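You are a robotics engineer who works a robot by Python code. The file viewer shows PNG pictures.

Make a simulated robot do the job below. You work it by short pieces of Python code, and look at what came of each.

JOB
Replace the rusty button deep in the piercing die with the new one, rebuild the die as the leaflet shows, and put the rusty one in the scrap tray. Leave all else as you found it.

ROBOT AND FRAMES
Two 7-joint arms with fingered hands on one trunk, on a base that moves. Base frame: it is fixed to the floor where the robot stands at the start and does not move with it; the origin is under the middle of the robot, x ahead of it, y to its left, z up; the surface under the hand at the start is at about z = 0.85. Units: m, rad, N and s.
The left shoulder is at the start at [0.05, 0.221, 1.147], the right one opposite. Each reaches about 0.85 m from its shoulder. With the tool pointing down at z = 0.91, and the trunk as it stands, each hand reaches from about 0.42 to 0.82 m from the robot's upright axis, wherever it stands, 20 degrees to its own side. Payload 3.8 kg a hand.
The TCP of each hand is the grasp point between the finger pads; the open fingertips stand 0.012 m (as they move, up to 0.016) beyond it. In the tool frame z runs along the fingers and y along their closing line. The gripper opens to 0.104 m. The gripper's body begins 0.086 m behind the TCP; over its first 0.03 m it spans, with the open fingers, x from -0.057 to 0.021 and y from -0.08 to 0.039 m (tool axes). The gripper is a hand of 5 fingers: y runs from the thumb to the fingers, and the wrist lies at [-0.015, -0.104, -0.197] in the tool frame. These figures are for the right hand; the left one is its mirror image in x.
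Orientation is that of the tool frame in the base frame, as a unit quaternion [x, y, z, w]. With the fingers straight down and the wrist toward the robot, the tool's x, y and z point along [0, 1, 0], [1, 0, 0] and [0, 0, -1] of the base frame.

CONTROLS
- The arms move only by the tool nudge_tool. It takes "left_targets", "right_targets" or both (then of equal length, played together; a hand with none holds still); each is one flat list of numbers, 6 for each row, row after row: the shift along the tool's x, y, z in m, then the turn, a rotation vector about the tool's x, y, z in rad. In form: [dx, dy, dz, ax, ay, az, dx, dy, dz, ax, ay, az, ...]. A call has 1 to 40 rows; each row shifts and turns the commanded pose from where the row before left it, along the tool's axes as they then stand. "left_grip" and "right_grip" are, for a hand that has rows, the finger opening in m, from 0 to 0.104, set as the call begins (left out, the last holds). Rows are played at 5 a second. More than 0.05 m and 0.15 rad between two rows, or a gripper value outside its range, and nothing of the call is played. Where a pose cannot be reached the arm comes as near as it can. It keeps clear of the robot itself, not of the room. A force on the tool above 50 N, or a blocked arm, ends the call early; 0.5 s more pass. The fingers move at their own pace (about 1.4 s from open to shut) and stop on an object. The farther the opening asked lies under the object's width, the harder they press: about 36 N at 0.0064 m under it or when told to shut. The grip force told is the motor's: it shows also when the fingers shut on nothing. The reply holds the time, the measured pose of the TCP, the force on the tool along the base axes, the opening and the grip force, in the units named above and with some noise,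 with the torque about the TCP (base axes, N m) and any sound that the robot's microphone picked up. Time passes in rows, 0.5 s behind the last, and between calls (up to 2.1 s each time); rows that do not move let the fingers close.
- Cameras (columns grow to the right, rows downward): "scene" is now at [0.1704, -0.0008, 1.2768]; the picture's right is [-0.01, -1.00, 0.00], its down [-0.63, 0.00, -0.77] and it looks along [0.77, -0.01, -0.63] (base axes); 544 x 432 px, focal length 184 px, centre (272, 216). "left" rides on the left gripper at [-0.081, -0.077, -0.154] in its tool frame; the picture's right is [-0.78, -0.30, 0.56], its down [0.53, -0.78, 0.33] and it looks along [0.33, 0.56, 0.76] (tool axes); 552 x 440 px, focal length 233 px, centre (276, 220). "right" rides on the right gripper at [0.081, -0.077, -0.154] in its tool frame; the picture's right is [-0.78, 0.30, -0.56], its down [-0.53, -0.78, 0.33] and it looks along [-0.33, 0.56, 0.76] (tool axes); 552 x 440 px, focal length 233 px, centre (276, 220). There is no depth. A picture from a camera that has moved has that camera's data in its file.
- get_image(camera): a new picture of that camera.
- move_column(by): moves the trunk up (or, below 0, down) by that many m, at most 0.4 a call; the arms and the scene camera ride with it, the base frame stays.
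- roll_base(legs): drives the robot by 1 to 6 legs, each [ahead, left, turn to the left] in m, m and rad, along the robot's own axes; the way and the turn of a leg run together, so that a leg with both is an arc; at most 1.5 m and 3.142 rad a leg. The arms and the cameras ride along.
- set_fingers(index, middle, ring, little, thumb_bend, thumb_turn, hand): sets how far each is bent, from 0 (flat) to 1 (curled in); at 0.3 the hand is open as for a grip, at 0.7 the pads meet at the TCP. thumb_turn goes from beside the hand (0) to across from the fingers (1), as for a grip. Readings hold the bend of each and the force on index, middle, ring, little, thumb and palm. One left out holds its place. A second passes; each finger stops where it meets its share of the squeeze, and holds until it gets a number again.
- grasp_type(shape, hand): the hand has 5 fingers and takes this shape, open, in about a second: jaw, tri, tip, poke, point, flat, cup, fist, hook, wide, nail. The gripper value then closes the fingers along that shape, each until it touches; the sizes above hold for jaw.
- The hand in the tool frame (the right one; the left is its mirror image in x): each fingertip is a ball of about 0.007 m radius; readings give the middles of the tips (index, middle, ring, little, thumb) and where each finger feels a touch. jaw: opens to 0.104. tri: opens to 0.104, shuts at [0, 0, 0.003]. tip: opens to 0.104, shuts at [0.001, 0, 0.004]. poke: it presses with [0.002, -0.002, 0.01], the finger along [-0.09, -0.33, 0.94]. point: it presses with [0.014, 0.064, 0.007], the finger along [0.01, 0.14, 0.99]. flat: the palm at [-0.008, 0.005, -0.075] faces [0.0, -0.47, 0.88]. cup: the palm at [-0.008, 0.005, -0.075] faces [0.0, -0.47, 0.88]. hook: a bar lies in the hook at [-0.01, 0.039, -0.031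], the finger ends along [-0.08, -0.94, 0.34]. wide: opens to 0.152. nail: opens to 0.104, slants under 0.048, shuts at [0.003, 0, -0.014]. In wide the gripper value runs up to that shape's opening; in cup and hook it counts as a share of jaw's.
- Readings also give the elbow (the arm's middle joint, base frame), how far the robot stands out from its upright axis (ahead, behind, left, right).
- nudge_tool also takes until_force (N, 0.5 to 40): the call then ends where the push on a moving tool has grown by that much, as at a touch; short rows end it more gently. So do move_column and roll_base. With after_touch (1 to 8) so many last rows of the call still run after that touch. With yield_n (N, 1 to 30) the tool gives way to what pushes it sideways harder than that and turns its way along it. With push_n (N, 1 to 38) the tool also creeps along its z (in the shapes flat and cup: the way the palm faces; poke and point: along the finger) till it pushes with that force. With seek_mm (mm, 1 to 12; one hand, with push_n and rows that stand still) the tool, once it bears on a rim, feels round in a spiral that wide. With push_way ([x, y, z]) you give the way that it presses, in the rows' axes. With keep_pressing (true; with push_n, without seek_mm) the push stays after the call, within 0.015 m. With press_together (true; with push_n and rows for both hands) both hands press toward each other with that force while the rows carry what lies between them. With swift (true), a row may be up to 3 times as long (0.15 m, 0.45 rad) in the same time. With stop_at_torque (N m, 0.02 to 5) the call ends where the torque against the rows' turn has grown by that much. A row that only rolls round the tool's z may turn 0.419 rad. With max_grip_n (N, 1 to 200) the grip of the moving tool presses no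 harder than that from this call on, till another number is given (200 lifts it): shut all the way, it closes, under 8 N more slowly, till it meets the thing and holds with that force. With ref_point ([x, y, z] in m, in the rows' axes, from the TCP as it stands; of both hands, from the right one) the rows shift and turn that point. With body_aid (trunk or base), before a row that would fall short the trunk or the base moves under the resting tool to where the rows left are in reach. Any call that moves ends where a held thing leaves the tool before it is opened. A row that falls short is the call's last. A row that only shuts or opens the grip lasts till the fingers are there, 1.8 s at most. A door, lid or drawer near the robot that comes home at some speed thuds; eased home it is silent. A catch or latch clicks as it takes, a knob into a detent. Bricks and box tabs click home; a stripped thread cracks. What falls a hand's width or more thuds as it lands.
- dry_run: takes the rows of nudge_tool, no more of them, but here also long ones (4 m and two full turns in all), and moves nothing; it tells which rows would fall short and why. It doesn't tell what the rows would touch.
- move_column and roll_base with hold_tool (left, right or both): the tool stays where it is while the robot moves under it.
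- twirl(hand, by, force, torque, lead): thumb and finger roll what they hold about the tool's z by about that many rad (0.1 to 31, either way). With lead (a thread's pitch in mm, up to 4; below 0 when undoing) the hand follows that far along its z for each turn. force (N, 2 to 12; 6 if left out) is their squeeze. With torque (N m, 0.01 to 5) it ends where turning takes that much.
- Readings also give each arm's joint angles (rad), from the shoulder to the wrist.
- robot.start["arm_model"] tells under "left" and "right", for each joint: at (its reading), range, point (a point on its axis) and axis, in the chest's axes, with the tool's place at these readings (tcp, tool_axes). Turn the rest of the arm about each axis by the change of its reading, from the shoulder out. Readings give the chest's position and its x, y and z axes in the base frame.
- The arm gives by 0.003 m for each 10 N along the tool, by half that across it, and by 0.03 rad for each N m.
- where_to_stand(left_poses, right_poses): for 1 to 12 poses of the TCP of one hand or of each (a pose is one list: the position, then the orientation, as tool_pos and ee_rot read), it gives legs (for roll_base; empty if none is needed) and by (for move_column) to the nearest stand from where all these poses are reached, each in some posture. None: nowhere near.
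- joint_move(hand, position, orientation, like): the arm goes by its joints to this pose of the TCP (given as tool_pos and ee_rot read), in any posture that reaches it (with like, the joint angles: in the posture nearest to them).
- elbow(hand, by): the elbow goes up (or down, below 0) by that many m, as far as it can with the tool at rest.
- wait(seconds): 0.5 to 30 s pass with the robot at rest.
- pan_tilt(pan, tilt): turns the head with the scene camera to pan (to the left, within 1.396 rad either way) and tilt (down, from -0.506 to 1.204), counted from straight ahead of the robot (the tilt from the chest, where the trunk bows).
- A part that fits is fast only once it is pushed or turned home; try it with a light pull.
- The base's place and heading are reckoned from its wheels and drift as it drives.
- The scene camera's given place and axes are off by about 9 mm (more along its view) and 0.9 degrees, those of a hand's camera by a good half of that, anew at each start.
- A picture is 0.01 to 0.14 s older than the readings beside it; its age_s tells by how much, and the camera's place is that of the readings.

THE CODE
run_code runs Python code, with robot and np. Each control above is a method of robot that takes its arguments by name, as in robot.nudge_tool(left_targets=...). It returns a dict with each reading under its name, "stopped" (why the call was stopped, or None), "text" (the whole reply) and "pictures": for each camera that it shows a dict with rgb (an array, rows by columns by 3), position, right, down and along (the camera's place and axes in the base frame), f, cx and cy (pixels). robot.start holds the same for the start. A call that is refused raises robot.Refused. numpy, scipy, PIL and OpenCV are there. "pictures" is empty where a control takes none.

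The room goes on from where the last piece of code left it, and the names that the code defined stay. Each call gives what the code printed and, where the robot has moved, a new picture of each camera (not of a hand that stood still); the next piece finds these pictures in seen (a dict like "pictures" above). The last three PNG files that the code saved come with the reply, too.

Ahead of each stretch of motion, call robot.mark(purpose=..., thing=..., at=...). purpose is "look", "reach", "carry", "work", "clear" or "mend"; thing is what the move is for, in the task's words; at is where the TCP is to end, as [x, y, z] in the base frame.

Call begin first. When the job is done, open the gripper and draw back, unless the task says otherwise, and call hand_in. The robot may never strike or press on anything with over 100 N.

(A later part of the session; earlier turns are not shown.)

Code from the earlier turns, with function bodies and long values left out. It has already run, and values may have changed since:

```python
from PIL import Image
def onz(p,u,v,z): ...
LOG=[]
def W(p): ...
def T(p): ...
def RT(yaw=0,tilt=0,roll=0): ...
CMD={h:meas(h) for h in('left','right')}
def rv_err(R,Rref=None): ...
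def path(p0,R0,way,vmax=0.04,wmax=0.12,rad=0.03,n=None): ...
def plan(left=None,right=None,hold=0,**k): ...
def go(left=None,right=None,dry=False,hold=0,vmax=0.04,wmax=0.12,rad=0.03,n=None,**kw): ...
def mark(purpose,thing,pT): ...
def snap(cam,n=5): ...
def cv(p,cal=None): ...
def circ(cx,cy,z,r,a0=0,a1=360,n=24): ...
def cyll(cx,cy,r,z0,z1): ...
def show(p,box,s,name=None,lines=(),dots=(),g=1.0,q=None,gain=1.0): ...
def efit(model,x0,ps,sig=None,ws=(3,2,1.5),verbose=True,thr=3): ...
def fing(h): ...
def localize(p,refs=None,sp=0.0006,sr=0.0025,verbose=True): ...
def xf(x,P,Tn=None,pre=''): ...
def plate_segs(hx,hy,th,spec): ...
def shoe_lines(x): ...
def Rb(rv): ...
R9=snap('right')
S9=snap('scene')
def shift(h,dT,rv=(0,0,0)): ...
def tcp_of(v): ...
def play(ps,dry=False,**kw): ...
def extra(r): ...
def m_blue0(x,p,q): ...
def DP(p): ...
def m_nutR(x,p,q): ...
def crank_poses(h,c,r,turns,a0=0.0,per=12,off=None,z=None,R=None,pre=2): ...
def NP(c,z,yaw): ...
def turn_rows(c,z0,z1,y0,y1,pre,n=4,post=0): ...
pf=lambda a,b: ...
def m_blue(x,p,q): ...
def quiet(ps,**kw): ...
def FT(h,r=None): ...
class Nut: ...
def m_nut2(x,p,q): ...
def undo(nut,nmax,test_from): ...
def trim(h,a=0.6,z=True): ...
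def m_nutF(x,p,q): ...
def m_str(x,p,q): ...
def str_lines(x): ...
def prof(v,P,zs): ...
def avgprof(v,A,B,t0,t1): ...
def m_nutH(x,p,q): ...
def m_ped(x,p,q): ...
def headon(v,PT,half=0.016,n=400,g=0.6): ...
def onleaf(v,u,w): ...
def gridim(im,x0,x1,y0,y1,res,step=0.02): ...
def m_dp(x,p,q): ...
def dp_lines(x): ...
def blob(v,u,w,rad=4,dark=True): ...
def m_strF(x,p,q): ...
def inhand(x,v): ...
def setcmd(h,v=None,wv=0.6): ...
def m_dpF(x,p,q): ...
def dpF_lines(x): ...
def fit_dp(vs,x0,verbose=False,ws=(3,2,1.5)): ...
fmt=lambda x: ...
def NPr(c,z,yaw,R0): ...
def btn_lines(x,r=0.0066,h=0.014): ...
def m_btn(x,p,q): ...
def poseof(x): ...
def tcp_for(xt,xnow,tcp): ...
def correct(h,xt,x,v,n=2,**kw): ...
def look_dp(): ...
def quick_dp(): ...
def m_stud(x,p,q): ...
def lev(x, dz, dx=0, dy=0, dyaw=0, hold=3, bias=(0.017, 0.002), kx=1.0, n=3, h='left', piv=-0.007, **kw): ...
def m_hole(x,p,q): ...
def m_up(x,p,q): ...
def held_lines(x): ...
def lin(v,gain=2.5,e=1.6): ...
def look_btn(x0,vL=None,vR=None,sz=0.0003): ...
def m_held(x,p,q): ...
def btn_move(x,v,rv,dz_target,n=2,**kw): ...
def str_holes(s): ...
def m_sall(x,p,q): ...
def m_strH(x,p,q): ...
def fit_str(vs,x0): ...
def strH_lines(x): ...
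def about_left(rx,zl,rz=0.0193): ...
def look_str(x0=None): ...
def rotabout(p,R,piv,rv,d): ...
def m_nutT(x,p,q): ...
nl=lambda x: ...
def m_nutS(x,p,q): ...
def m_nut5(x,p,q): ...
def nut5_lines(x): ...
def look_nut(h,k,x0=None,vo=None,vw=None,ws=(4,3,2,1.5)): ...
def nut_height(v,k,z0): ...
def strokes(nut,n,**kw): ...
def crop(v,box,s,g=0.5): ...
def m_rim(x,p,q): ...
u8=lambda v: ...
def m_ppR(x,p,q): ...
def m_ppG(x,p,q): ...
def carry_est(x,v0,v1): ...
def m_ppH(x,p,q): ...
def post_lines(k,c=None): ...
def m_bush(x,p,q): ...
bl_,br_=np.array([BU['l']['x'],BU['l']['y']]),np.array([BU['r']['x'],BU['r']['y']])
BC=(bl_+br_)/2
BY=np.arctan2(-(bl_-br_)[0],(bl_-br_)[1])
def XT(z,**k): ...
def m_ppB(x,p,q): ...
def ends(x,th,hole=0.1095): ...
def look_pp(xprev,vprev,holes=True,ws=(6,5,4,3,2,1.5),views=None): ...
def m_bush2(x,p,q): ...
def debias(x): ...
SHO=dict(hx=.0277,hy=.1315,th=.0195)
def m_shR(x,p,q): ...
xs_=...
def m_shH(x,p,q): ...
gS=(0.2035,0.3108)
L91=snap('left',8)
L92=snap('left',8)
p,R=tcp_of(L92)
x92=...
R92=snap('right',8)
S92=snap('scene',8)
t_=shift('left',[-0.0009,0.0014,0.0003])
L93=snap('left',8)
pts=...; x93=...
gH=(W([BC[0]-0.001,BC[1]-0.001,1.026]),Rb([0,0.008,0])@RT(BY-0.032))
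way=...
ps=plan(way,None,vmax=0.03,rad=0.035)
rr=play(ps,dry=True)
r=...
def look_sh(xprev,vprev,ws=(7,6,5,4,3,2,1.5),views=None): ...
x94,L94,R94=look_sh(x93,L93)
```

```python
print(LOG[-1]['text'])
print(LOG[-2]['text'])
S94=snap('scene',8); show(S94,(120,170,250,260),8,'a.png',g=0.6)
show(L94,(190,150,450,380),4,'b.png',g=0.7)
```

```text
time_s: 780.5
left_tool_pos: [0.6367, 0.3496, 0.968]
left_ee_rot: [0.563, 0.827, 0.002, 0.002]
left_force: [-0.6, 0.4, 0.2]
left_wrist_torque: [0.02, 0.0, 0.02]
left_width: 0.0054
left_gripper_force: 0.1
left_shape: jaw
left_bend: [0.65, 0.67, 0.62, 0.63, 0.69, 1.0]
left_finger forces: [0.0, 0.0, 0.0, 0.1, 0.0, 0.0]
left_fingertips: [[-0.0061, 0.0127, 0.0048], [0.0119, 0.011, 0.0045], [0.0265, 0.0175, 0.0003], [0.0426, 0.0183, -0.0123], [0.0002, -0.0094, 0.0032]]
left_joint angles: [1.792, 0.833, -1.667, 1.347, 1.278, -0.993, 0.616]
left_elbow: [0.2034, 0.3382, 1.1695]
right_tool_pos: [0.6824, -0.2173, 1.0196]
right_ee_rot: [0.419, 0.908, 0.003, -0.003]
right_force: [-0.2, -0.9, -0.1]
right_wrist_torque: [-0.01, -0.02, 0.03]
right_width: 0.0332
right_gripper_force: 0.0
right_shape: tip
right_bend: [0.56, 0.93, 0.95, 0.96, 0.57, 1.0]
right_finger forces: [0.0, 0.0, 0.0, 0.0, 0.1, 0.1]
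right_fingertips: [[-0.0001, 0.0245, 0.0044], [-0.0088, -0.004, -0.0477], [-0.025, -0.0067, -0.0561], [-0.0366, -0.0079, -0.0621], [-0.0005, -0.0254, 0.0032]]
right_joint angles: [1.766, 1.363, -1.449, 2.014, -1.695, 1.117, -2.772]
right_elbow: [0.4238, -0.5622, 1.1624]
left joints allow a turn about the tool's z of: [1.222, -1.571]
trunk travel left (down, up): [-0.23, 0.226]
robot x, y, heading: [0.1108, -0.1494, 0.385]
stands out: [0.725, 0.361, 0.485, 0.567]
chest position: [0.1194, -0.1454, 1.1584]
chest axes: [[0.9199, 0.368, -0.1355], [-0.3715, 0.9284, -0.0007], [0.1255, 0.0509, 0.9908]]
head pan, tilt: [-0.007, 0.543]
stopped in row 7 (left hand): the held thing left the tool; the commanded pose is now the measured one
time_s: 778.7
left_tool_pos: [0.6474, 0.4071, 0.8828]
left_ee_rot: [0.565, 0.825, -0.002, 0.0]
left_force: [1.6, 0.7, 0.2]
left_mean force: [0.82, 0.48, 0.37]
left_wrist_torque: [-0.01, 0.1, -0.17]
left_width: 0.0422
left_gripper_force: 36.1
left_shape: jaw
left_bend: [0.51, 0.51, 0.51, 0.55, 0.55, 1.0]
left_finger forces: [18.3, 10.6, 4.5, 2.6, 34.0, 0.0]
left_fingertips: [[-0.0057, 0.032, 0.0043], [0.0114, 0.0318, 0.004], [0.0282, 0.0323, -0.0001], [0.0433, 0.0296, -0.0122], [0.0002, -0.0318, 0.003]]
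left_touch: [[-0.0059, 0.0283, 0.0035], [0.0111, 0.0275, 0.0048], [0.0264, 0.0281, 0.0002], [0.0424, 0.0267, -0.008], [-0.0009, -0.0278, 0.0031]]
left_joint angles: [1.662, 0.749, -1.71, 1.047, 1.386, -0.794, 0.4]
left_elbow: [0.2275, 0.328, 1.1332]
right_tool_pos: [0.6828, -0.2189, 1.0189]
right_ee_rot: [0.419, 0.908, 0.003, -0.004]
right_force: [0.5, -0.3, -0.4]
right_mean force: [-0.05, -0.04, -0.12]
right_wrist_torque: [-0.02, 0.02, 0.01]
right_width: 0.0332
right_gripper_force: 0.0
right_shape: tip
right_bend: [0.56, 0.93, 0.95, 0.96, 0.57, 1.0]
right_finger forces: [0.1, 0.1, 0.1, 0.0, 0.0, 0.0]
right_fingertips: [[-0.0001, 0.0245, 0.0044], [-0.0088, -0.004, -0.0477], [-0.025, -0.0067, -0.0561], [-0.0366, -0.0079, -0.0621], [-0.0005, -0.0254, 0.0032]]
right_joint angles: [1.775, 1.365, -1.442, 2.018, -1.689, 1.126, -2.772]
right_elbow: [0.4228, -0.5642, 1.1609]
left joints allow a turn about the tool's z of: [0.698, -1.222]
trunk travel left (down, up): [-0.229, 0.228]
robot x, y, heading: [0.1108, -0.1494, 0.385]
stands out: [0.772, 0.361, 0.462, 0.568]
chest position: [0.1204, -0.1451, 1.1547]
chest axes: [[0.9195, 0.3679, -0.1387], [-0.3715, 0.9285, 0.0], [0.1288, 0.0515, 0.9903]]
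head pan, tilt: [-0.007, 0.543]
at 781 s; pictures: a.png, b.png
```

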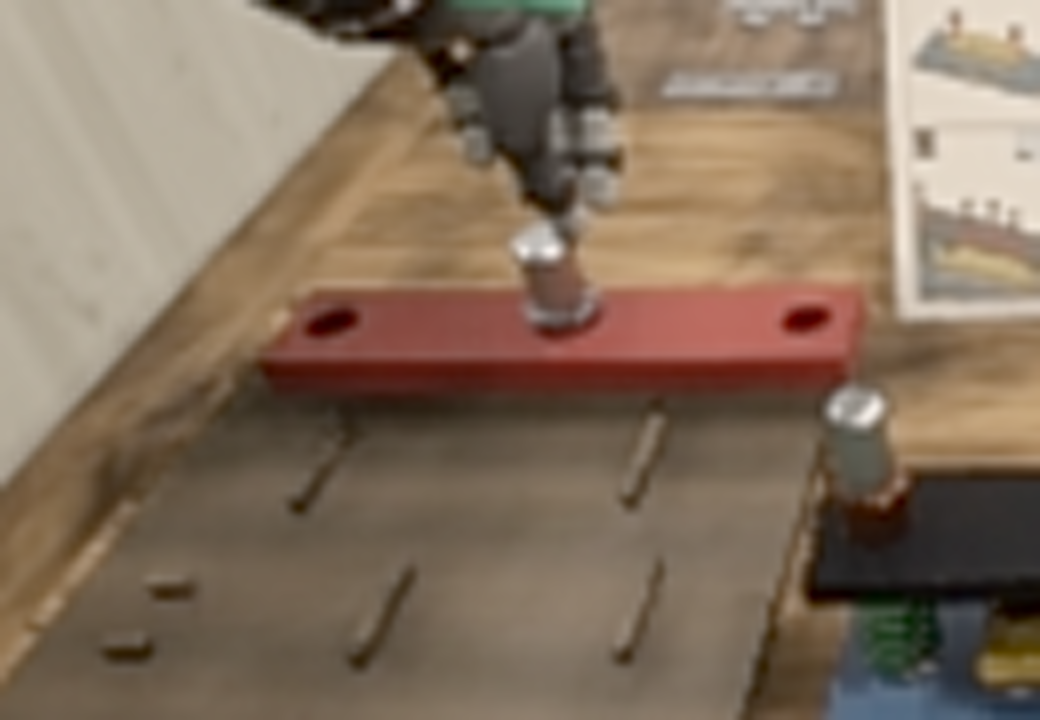

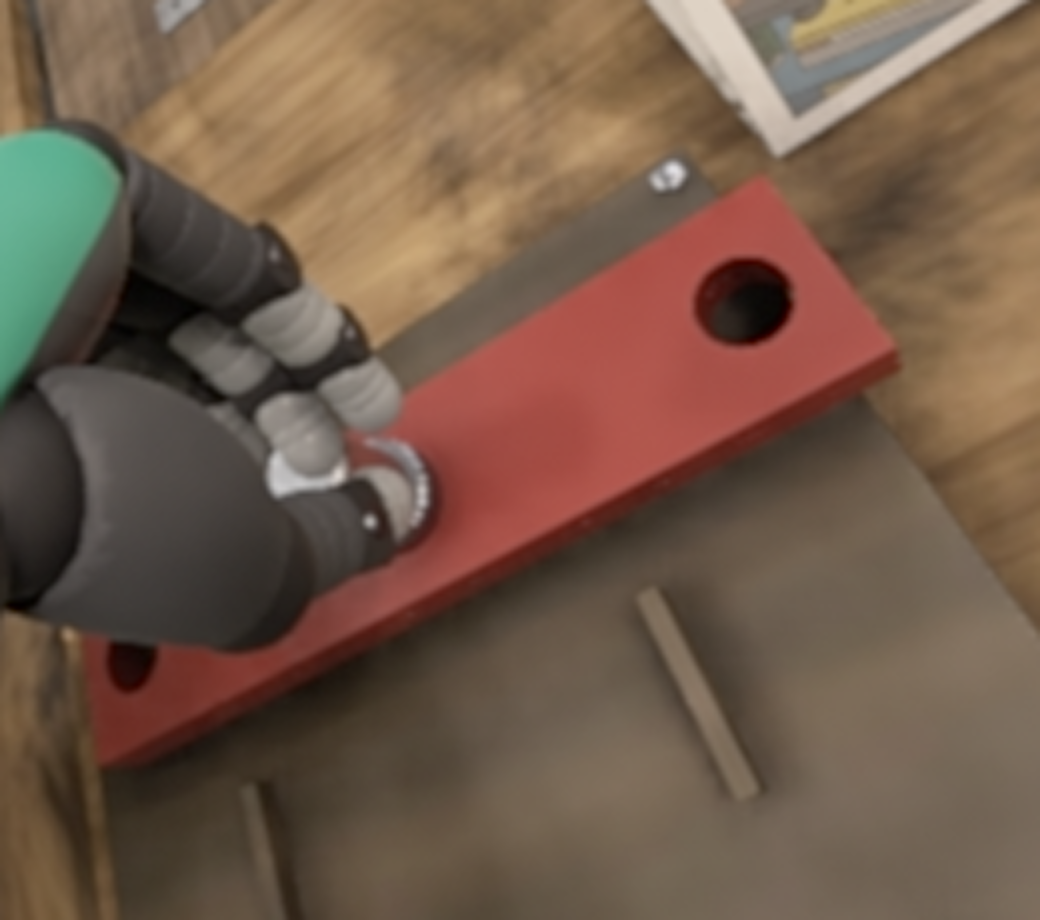

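```python
q=cv(L94)
for uv in ((190+770/4,150+178/4),(190+897/4,150+343/4),(190+100/4,150+760/4)):
    print(T(onz(q,*uv,0.889)) if True else None)
def m_shF(x,p,q):
    L=plate_segs(SHO['hx'],SHO['hy'],SHO['th'],[('fl','fr',30,.03,.98),('FR','BR',12,.05,.95),('BR','BL',20,.02,.42),('FL','FR',30,.03,.98),('FL','BL',6,.05,.5)])+[circ(0,-.1095,0,.0123,0,360,20)]
    return [xf(x,*l) for l in L]
a_=T(onz(q,190+770/4,150+178/4,0.889)); b_=T(onz(q,190+897/4,150+343/4,0.889)); c_=T(onz(q,190+100/4,150+760/4,0.889))
ctr=(a_+c_)/2; yw=np.arctan2(-(c_-b_)[0],(c_-b_)[1]); print(ctr,yw)
x95,pts=efit(m_shF,dict(x=ctr[0],y=ctr[1],z=0.8888,rx=0,ry=0,rz=yw),[lin(L94,3)],sig=dict(x=.004,y=.004,z=.003,rx=.03,ry=.05,rz=.02),ws=(5,4,3,2,1.5),thr=0.4); print(fmt(x95))
shank=lambda x:[xf(x,l) for l in cyll(0,0,0.0125,0.0435,0.0435)+cyll(0,0,0.016,0.0,0.006)]
show(L94,(190,150,450,380),4,'b.png',g=0.7,lines=shoe_lines(x95)+shank(x95),dots=pts[0])
Image.fromarray(np.hstack([show(S94,(160,185,220,235),9,g=0.6),show(S92,(160,185,220,235),9,g=0.6) if False else show(S9,(160,185,220,235),9,g=0.6)])).save('a.png')
```

```text
[0.2188 0.1606 0.889 ]
[0.1661 0.161  0.889 ]
[0.1685 0.4228 0.889 ]
[0.1936 0.2917 0.889 ] -0.009236524705658387
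edges [(117, 118)] med px 0.05 {'x': (0.19396, 0.0001), 'y': (0.29283, 7e-05), 'z': (0.88864, 0.00027), 'rx': (0.00015, 0.0026), 'ry': (-0.0114, 0.00402), 'rz': (-0.00498, 0.00108)}
{'x': 0.194, 'y': 0.2928, 'z': 0.8886, 'rx': 0.0001, 'ry': -0.0114, 'rz': -0.005}
at 781 s; pictures: b.png, a.png
```

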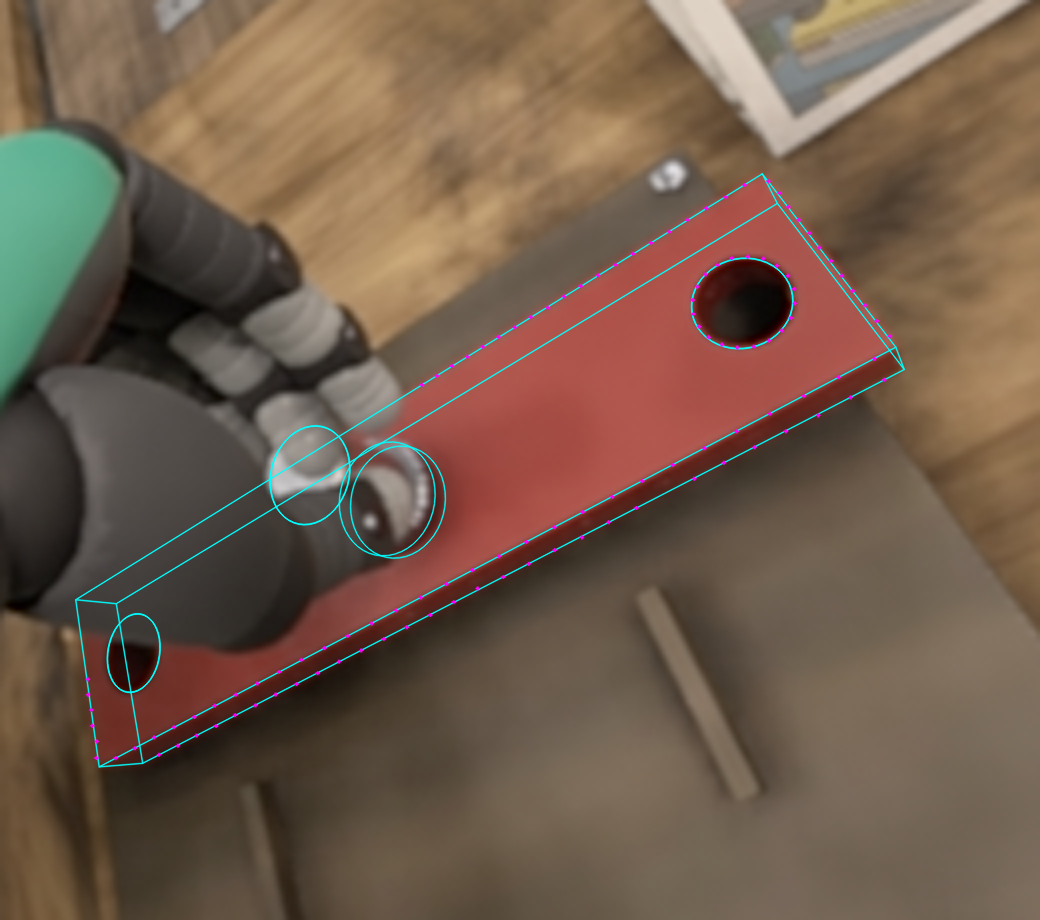

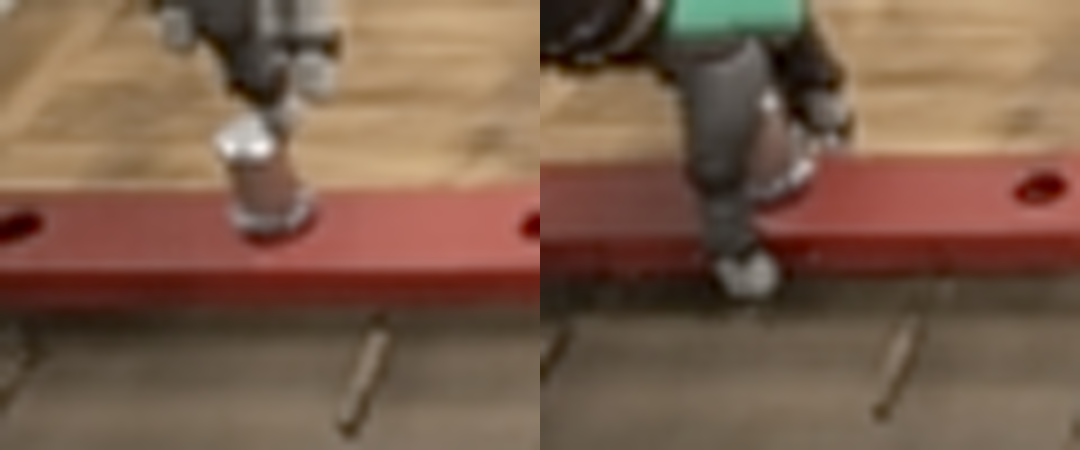

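```python
gS=(0.1932,0.2915)
mark('mend','red top shoe',[gS[0],gS[1],0.884])
CMD['left']=tcp_of(L94)
g1=NP(gS,0.958,-0.018); g2=NP(gS,0.8838,-0.018)
ps=path(*CMD['left'],[g1,g2],vmax=0.016,rad=0.012)
print([T(p).round(3).tolist() for p,R in ps])
r=play({'left':ps},left_grip=0.072,max_grip_n=200); fing('left')
L96=snap('left',8); localize(L96); p,R=tcp_of(L96); print(T(p),rv_err(R))
x96,pts=efit(m_shH,dict(x95),[lin(L96,3)],sig=dict(x=.004,y=.004,z=.002,rx=.01,ry=.01,rz=.02),ws=(7,6,5,4,3,2,1.5),thr=0.4); print(fmt(x96),inhand(x96,L96))
show(L96,(160,100,500,400),3,'b.png',lines=shoe_lines(x96)+shank(x96),dots=pts[0],g=0.7)
```

```text
[[0.175, 0.267, 0.966], [0.182, 0.276, 0.963], [0.19, 0.287, 0.958], [0.193, 0.291, 0.947], [0.193, 0.292, 0.932], [0.193, 0.292, 0.917], [0.193, 0.292, 0.902], [0.193, 0.292, 0.89], [0.193, 0.292, 0.884]]
t 782.8 stopped: None {}
left T [0.1923 0.2908 0.8827] rot [ 0.0005  0.0028 -0.0154] | meas-cmd [-0.0009 -0.0007 -0.0011] [0.0006 0.0028 0.0026]
   F [ 0.3519 -0.4649  0.3   ] M [ 0.0205  0.0241 -0.02  ] w 0.074 gf 0.0 jaw ff [0.0, 0.0, 0.0, 0.1, 0.0, 0.0] q [1.655, 0.77, -1.702, 1.141, 1.314, -0.813, 0.494] elb [-0.2219  0.3979  1.134 ]
tips [[-0.0059, 0.0432, 0.0036], [0.0115, 0.0428, 0.0043], [0.0268, 0.0442, -0.0007], [0.0421, 0.0428, -0.0126], [-0.0002, -0.0441, 0.0023]] touch None bend [0.42, 0.42, 0.42, 0.45, 0.42, 0.99]
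loc left 0 31 dpos [ 0.0005 -0.0011 -0.0012] drot [-0.0021  0.0007 -0.0011] rms 0.84
[0.1938 0.2911 0.8811] [-0.0036  0.0043 -0.0169]
edges [(95, 97)] med px 0.09 {'x': (0.19547, 6e-05), 'y': (0.292, 0.00011), 'z': (0.88732, 0.00014), 'rx': (0.00409, 0.00187), 'ry': (-0.0065, 0.00247), 'rz': (-0.00477, 0.00075)}
{'x': 0.1955, 'y': 0.292, 'z': 0.8873, 'rx': 0.0041, 'ry': -0.0065, 'rz': -0.0048} (array([0.0016, 0.0009, 0.0062]), array([ 0.0078, -0.0107,  0.0122]))
at 783 s; pictures: scene, left, b.png
```

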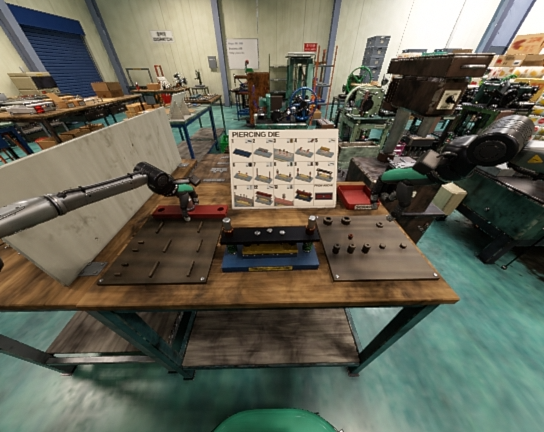

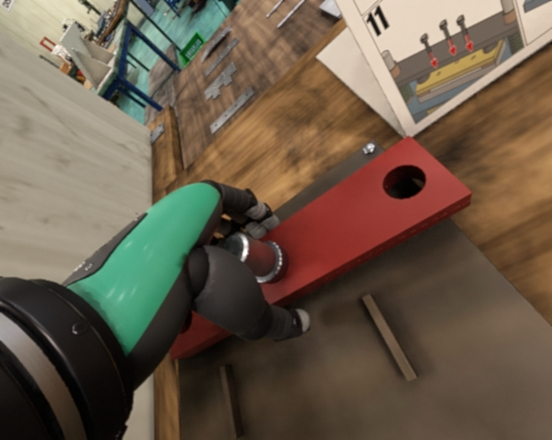

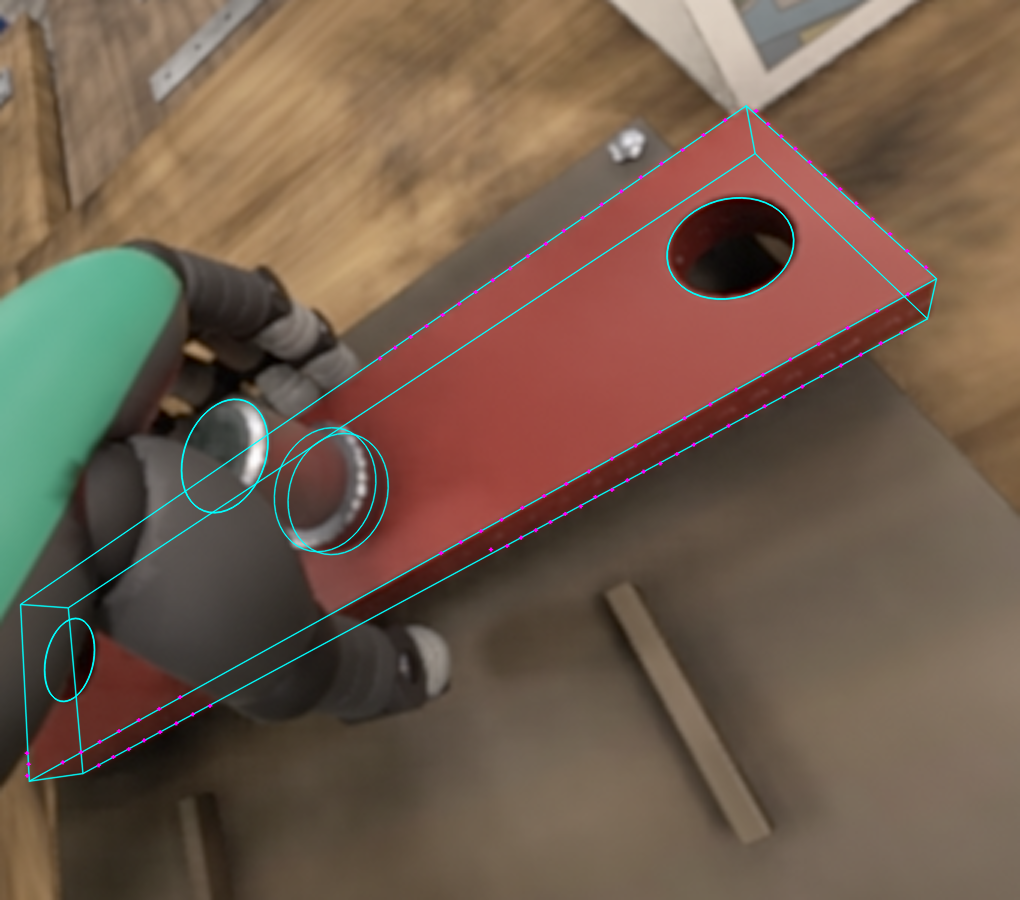

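```python
t_=shift('left',[0.0007,-0.0008,0.0013])
r=play({'left':[t_]*7},left_grip=0.0,max_grip_n=200); fing('left')
if r['left_finger forces'][4]>30:
    ps=[shift('left',[0,0,z]) for z in (0.002,0.005,0.009,0.014,0.018,0.020,0.020,0.020,0.020)]
    r=play({'left':ps}); fing('left')
L97=snap('left',8); localize(L97)
x97,pts=efit(m_shH,carry_est(dict(x96,z=x96['z']-0.0015),L96,L97),[lin(L97,3)],sig=dict(x=.004,y=.004,z=.002,rx=.03,ry=.03,rz=.03),ws=(7,6,5,4,3,2,1.5),thr=0.4); print(fmt(x97),inhand(x97,L97))
show(L97,(160,100,500,400),3,'b.png',lines=shoe_lines(x97)+shank(x97),dots=pts[0],g=0.7)
```

```text
t 784.7 stopped: None {'left_mean force': [0.73, 0.02, -0.34], 'right_mean force': [0.11, 0.14, -0.25]}
left T [0.1929 0.2928 0.8848] rot [-0.0011  0.0017 -0.0198] | meas-cmd [-0.001   0.0021 -0.0003] [-0.0011  0.0017 -0.0018]
   F [-0.2985 -0.7422  0.7   ] M [-0.0259  0.0428 -0.18  ] w 0.0438 gf 36.0 jaw ff [18.8, 10.4, 4.2, 0.4, 33.9, 0.1] q [1.656, 0.771, -1.7, 1.141, 1.318, -0.815, 0.487] elb [-0.2212  0.4006  1.1349]
tips [[-0.0062, 0.0332, 0.0043], [0.0107, 0.0332, 0.0042], [0.0281, 0.0332, 0.0], [0.0417, 0.0294, -0.0119], [0.0001, -0.0319, 0.0029]] touch [[-0.0063, 0.0295, 0.0035], [0.0106, 0.0291, 0.0043], [0.0278, 0.0292, 0.0], [0.0413, 0.0281, -0.0063], [-0.0001, -0.0275, 0.0033]] bend [0.5, 0.5, 0.5, 0.55, 0.55, 1.0]
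t 787.3 stopped: None {'left_mean force': [0.02, -0.02, -8.52], 'right_mean force': [-0.13, 0.16, 0.07]}
left T [0.1945 0.2915 0.9053] rot [-0.0017  0.0061 -0.0154] | meas-cmd [0.0006 0.0008 0.0002] [-0.0016  0.0061  0.0026]
   F [ 1.2455  0.6847 -8.8   ] M [-0.0482  0.0409 -0.01  ] w 0.0412 gf 35.9 jaw ff [18.5, 11.0, 5.5, 0.2, 35.4, 0.0] q [1.684, 0.778, -1.681, 1.159, 1.319, -0.86, 0.487] elb [-0.2216  0.4016  1.1441]
tips [[-0.0062, 0.0332, 0.0043], [0.0107, 0.0332, 0.0042], [0.0281, 0.0332, 0.0], [0.0419, 0.0266, -0.0113], [0.0001, -0.0319, 0.0029]] touch [[-0.0058, 0.0287, 0.0044], [0.0104, 0.029, 0.0039], [0.028, 0.0286, 0.0003], None, [0.0014, -0.0263, 0.0034]] bend [0.5, 0.5, 0.51, 0.57, 0.55, 1.0]
loc left 0 52 dpos [ 0.0003 -0.0013 -0.002 ] drot [-0.0032  0.0021 -0.0001] rms 0.92
edges [(94, 97)] med px 0.09 {'x': (0.19509, 7e-05), 'y': (0.29141, 0.00012), 'z': (0.90766, 0.00016), 'rx': (0.01572, 0.00219), 'ry': (-0.00914, 0.00278), 'rz': (0.00953, 0.00091)}
{'x': 0.1951, 'y': 0.2914, 'z': 0.9077, 'rx': 0.0157, 'ry': -0.0091, 'rz': 0.0095} (array([0.0012, 0.0013, 0.0041]), array([ 0.0197, -0.015 ,  0.0257]))
at 787 s; pictures: scene, left, b.png
```

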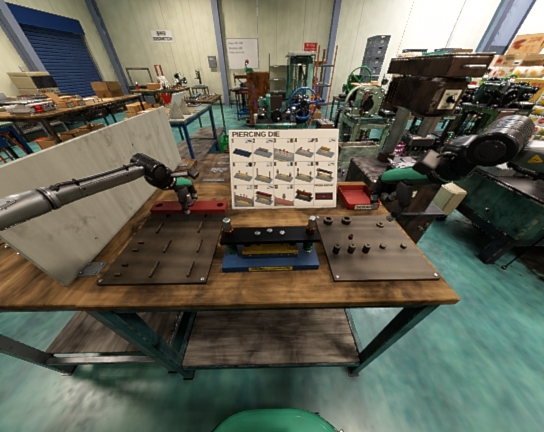

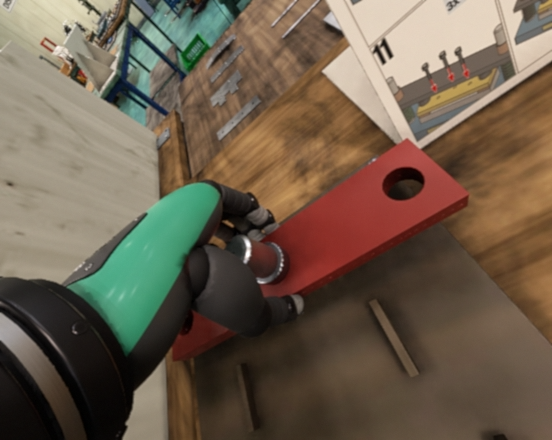

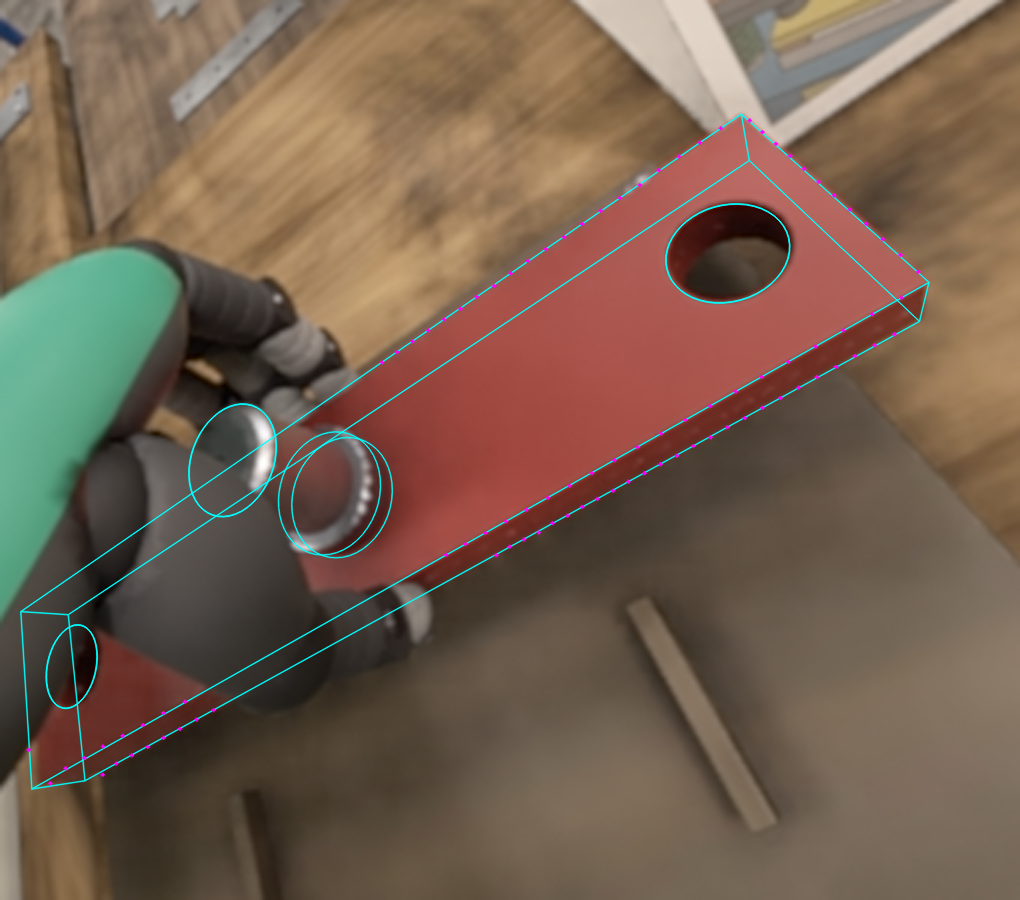

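```python
mark('carry','red top shoe',[0.004,0.0005,0.958])
p0,R0_=CMD['left']; 
xT=XT(1.030,x=BC[0]-0.0003,rx=-0.005,ry=-0.008)
gH=tcp_for(xT,x97,tcp_of(L97)); print(T(gH[0]),rv_err(gH[1]))
way=[(W([0.165,0.265,0.945]),R0_),(W([0.115,0.18,1.0]),gH[1]),(W([0.08,0.09,1.036]),gH[1]),(W([0.04,0.008,1.036]),gH[1]),gH]
ps=plan(way,None,vmax=0.02,rad=0.04)
ps['left']=path(p0,R0_,way,vmax=0.02,rad=0.04)
print([T(p).round(3).tolist() for p,R in ps['left']])
rr=play(ps,dry=True)
if 'every row' in rr['text']:
    r=play(ps); fing('left')
    if not r['stopped']: x98,L98,R98=look_sh(x97,L97)
```

```text
[0.0033 0.0004 1.026 ] [-0.0247  0.0067 -0.0044]
[[0.19, 0.287, 0.911], [0.182, 0.28, 0.922], [0.172, 0.27, 0.936], [0.162, 0.258, 0.948], [0.153, 0.245, 0.958], [0.144, 0.23, 0.968], [0.136, 0.215, 0.977], [0.127, 0.2, 0.987], [0.119, 0.185, 0.996], [0.111, 0.168, 1.004], [0.104, 0.152, 1.011], [0.097, 0.135, 1.018], [0.091, 0.117, 1.025], [0.083, 0.1, 1.03], [0.076, 0.083, 1.034], [0.068, 0.065, 1.036], [0.059, 0.047, 1.036], [0.051, 0.03, 1.036], [0.041, 0.014, 1.035], [0.026, 0.005, 1.032], [0.011, 0.002, 1.028], [0.003, 0.0, 1.026]]
22 rows: every row is in reach
t 792.1 stopped: None {}
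left T [0.0034 0.0022 1.0255] rot [-0.0194  0.0038 -0.0009] | meas-cmd [ 0.      0.0018 -0.0005] [ 0.0053 -0.0029  0.0035]
   F [ 0.594  -0.1311 -7.9   ] M [0.0167 0.0148 0.    ] w 0.0402 gf 36.1 jaw ff [18.8, 10.8, 5.4, 0.1, 35.1, 0.0] q [1.988, 0.517, -1.653, 1.897, 1.19, -1.417, 1.431] elb [-0.1947  0.3335  1.2252]
tips [[-0.0062, 0.0332, 0.0043], [0.0107, 0.0332, 0.0042], [0.0267, 0.0329, 0.0], [0.0419, 0.0266, -0.0113], [0.0007, -0.0304, 0.0026]] touch [[-0.0054, 0.0292, 0.0051], [0.0109, 0.0295, 0.0035], [0.0269, 0.0281, 0.0008], None, [0.0016, -0.0273, 0.0027]] bend [0.5, 0.5, 0.51, 0.57, 0.55, 1.0]
loc left 239 1021 dpos [-0.0005  0.0006 -0.    ] drot [-0.0005 -0.0009  0.0002] rms 0.43
loc right 164 828 dpos [ 0.0004  0.001  -0.0005] drot [-0.0006  0.0013  0.0004] rms 0.46
left only {'x': 0.0052, 'y': 0.0032, 'z': 1.0278, 'rx': -0.0076, 'ry': -0.011, 'rz': 0.0165} L off [1.03 1.18] z 1.0074 R off [-0.06  1.44] z 1.0091
edges [(95, 97), (62, 72)] med px 0.14 {'x': (0.00514, 5e-05), 'y': (0.00332, 4e-05), 'z': (1.02791, 9e-05), 'rx': (-0.00925, 0.00075), 'ry': (-0.0088, 0.00185), 'rz': (0.01626, 0.00046)}
both {'x': 0.0051, 'y': 0.0033, 'z': 1.0279, 'rx': -0.0093, 'ry': -0.0088, 'rz': 0.0163} L off [1.   1.26] z 1.0074 R off [-0.15  1.52] z 1.0094
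inhand (array([0.0015, 0.0014, 0.0029]), array([ 0.01  , -0.0141,  0.0185])) tcp [0.0036 0.0019 1.0251]
at 792 s; pictures: scene, left, b.png, c.png
```

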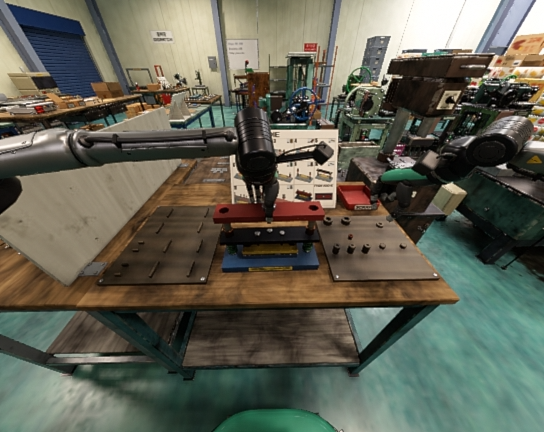

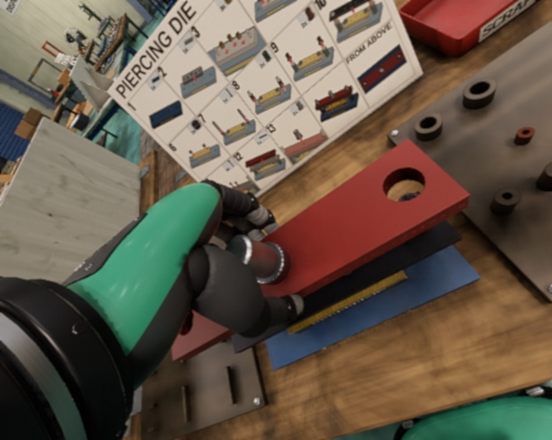

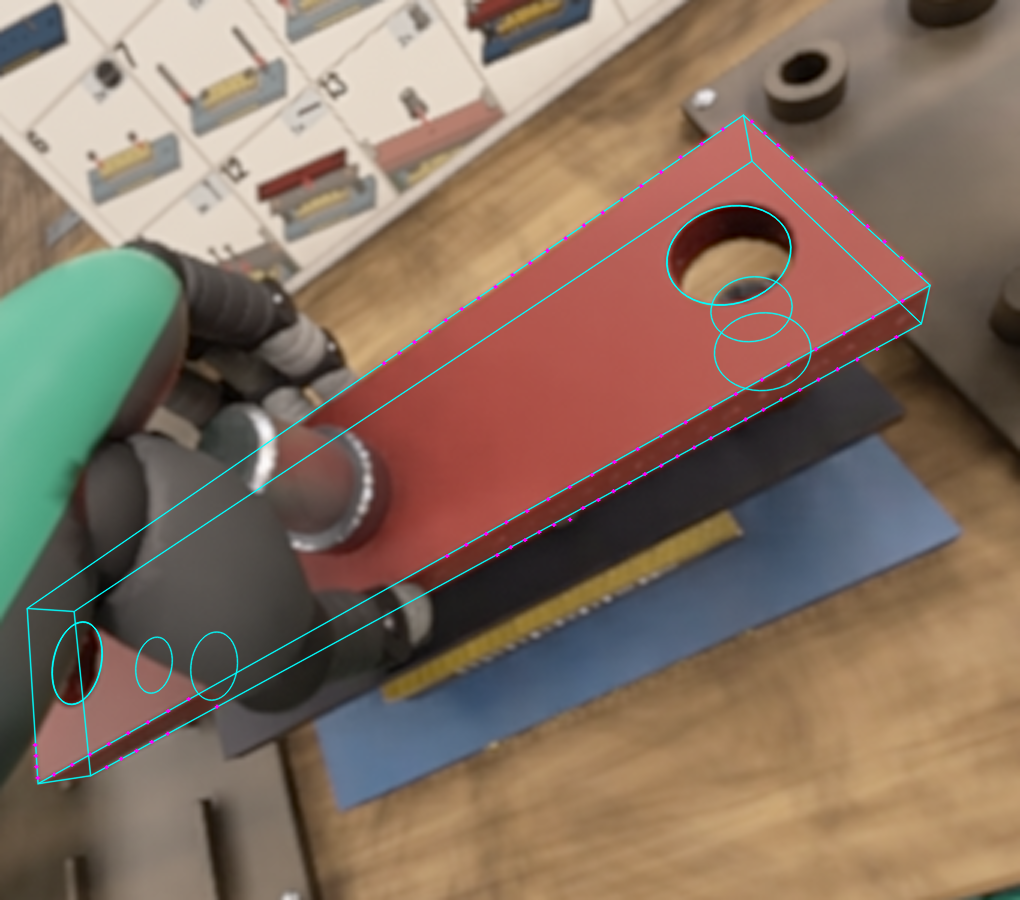

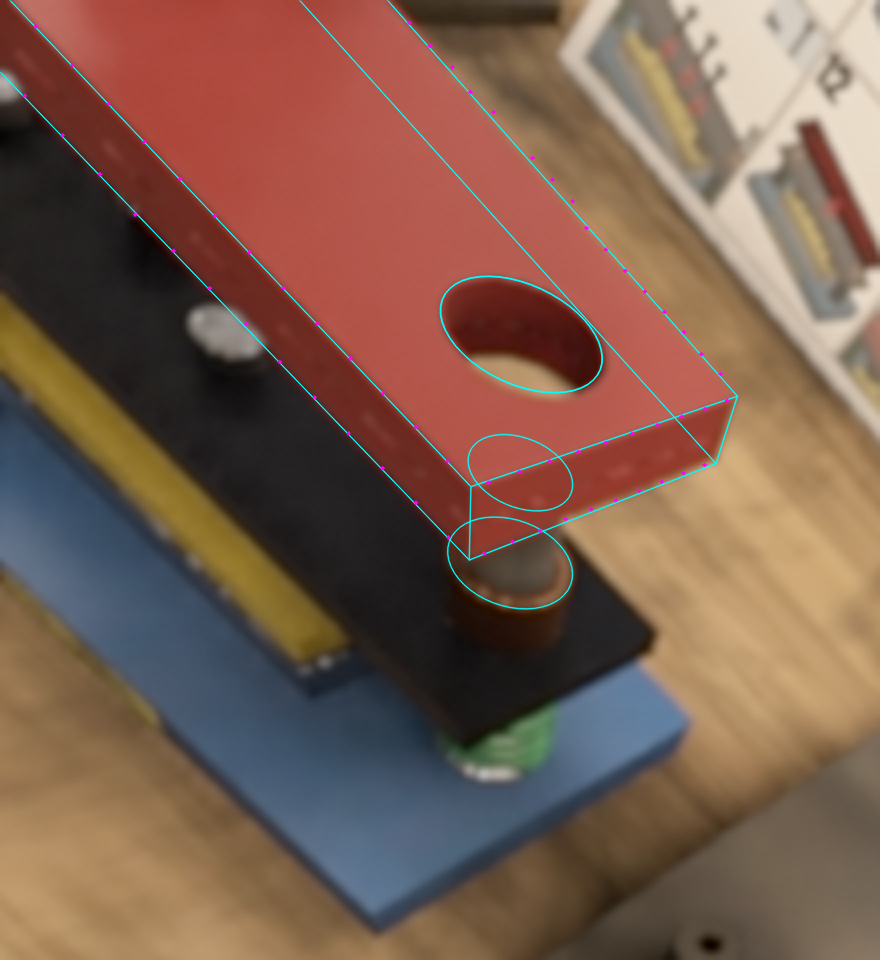

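```python
def XS(z,**k): return dict(dict(x=0.0045,y=0.0021,z=z,rx=-0.002,ry=-0.008,rz=0.0213),**k)
CMD['left']=tcp_of(L98)
g1=tcp_for(XS(1.022),x98,CMD['left']); g2=tcp_for(XS(0.9885),x98,CMD['left'])
ps=path(*CMD['left'],[g1],n=2)+path(*g1,[g2],n=7)
r=play({'left':ps},until_force=4); fing('left')
x99,L99,R99=look_sh(x98,L98)
```

```text
t 794.4 stopped: None {}
left T [0.0034 0.     0.9862] rot [-0.0189  0.0065 -0.0026] | meas-cmd [ 0.0004 -0.0006  0.0006] [-0.0068  0.0005 -0.0053]
   F [-0.2229 -0.0181 -9.1   ] M [-0.0186  0.0075  0.02  ] w 0.0403 gf 35.7 jaw ff [19.3, 10.7, 4.2, 0.2, 34.2, 0.0] q [1.923, 0.513, -1.695, 1.92, 1.105, -1.382, 1.48] elb [-0.1874  0.3349  1.2071]
tips [[-0.0062, 0.0332, 0.0043], [0.0107, 0.0332, 0.0042], [0.0273, 0.0326, 0.0004], [0.0412, 0.0255, -0.0119], [0.0002, -0.0311, 0.0027]] touch [[-0.006, 0.0292, 0.0041], [0.0115, 0.0283, 0.0041], [0.0277, 0.0279, 0.0004], None, [-0.0003, -0.0275, 0.003]] bend [0.5, 0.5, 0.51, 0.57, 0.55, 1.0]
loc left 316 911 dpos [-0.0005  0.0012 -0.0009] drot [-0.0009 -0.0002  0.0022] rms 0.46
loc right 340 828 dpos [ 0.0004  0.001  -0.0007] drot [-0.0006  0.0013  0.0003] rms 0.44
left only {'x': 0.0045, 'y': 0.0012, 'z': 0.9886, 'rx': -0.0066, 'ry': -0.0119, 'rz': 0.0288} L off [-0.91 -0.87] z 0.9684 R off [ 0.69 -0.55] z 0.9699
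edges [(96, 97), (71, 72)] med px 0.1 {'x': (0.00455, 5e-05), 'y': (0.00123, 4e-05), 'z': (0.98871, 0.0001), 'rx': (-0.00734, 0.00089), 'ry': (-0.01013, 0.00186), 'rz': (0.02871, 0.00047)}
both {'x': 0.0046, 'y': 0.0012, 'z': 0.9887, 'rx': -0.0073, 'ry': -0.0101, 'rz': 0.0287} L off [-0.93 -0.83] z 0.9684 R off [ 0.65 -0.51] z 0.97
inhand (array([0.0016, 0.0011, 0.0028]), array([ 0.0118, -0.0165,  0.0313])) tcp [0.003  0.0001 0.9859]
at 794 s; pictures: scene, left, b.png, c.png
```

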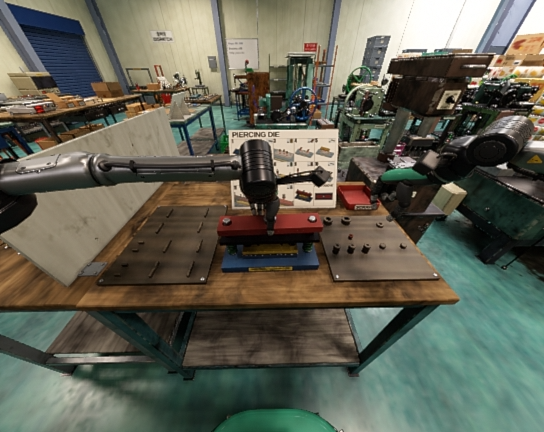

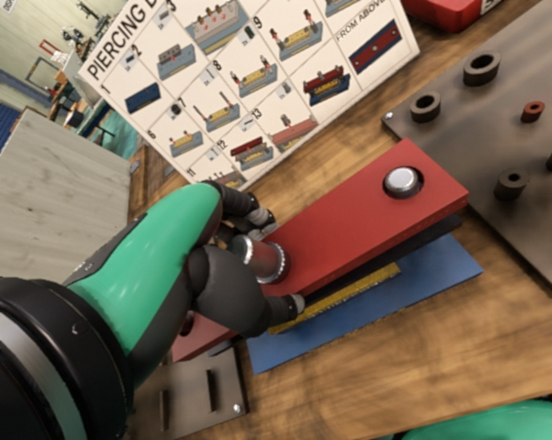

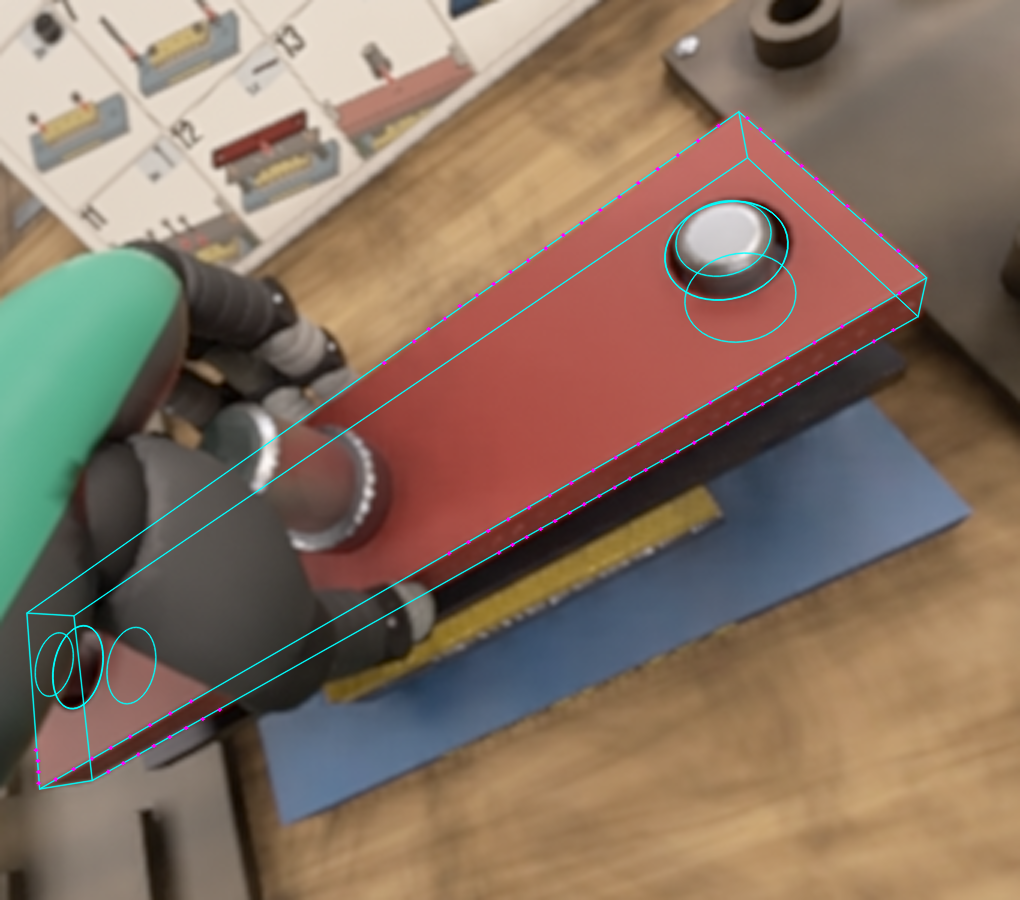

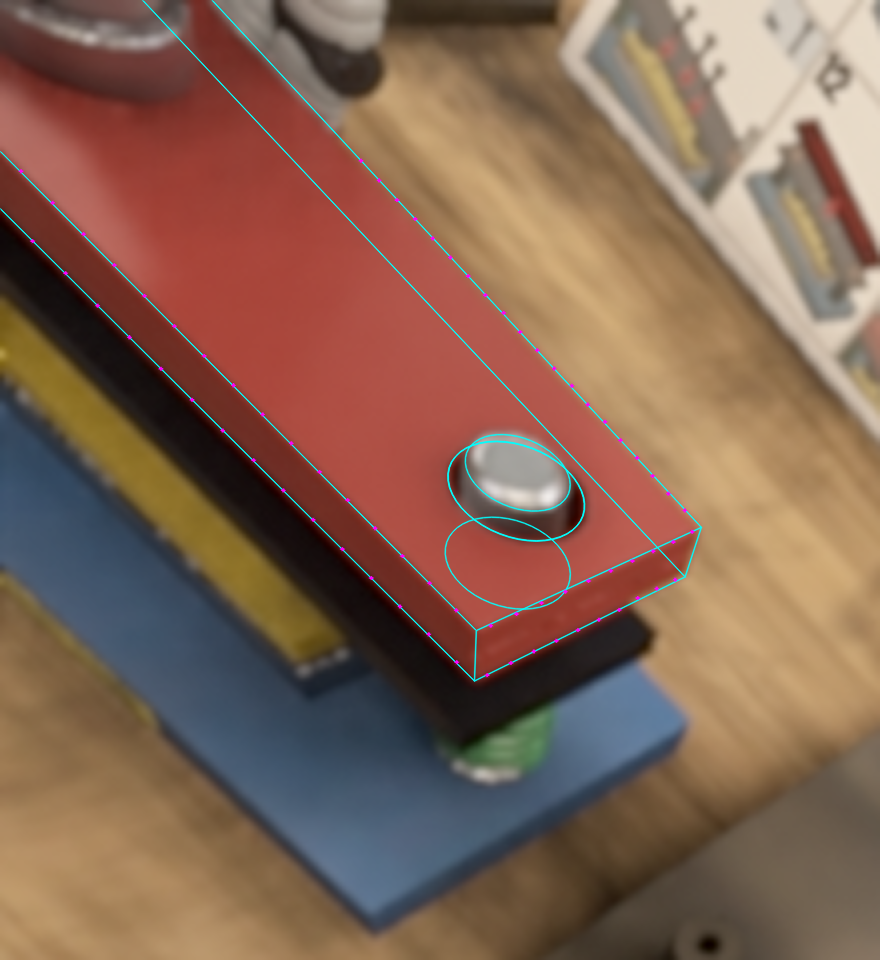

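```python
CMD['left']=tcp_of(L99)
g1=tcp_for(XS(0.9865),x99,CMD['left'])
r=play({'left':path(*CMD['left'],[g1],n=2)},until_force=3); fing('left')
x100,L100,R100=look_sh(x99,L99,ws=(4,3,2,1.5))
```

```text
t 795.2 stopped: None {}
left T [0.0021 0.001  0.9841] rot [-0.01    0.0077 -0.0054] | meas-cmd [-0.0008 -0.0001  0.0004] [ 0.0038 -0.0007  0.0047]
   F [-0.3328  0.7806 -9.5   ] M [-0.013  -0.0055 -0.01  ] w 0.0403 gf 35.7 jaw ff [19.4, 10.7, 4.0, 0.2, 34.2, 0.1] q [1.922, 0.51, -1.698, 1.915, 1.103, -1.384, 1.475] elb [-0.1872  0.3331  1.2056]
tips [[-0.0062, 0.0332, 0.0043], [0.0107, 0.0332, 0.0042], [0.0273, 0.0326, 0.0004], [0.0412, 0.0255, -0.0119], [0.0002, -0.0311, 0.0027]] touch [[-0.0059, 0.0296, 0.0039], [0.0105, 0.0295, 0.0035], [0.0274, 0.0275, 0.0004], None, [-0.0004, -0.0274, 0.0027]] bend [0.5, 0.5, 0.51, 0.57, 0.55, 1.0]
loc left 319 913 dpos [ 0.0004 -0.0009 -0.0002] drot [0.0004 0.0005 0.0003] rms 0.46
loc right 378 828 dpos [ 0.0003  0.0011 -0.0007] drot [-0.0006  0.0011  0.0004] rms 0.43
left only {'x': 0.0053, 'y': 0.0022, 'z': 0.9864, 'rx': 0.0022, 'ry': -0.0097, 'rz': 0.029} L off [-0.24  0.32] z 0.9671 R off [1.41 0.64] z 0.9667
edges [(96, 97), (71, 72)] med px 0.1 {'x': (0.0053, 5e-05), 'y': (0.00222, 4e-05), 'z': (0.98646, 0.0001), 'rx': (0.00205, 0.0009), 'ry': (-0.00977, 0.00194), 'rz': (0.02909, 0.00048)}
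both {'x': 0.0053, 'y': 0.0022, 'z': 0.9865, 'rx': 0.002, 'ry': -0.0098, 'rz': 0.0291} L off [-0.24  0.35] z 0.9672 R off [1.43 0.67] z 0.9668
inhand (array([0.0015, 0.001 , 0.0028]), array([ 0.0123, -0.0178,  0.0323])) tcp [0.0037 0.0012 0.9837]
at 795 s; pictures: scene, b.png, c.png
```

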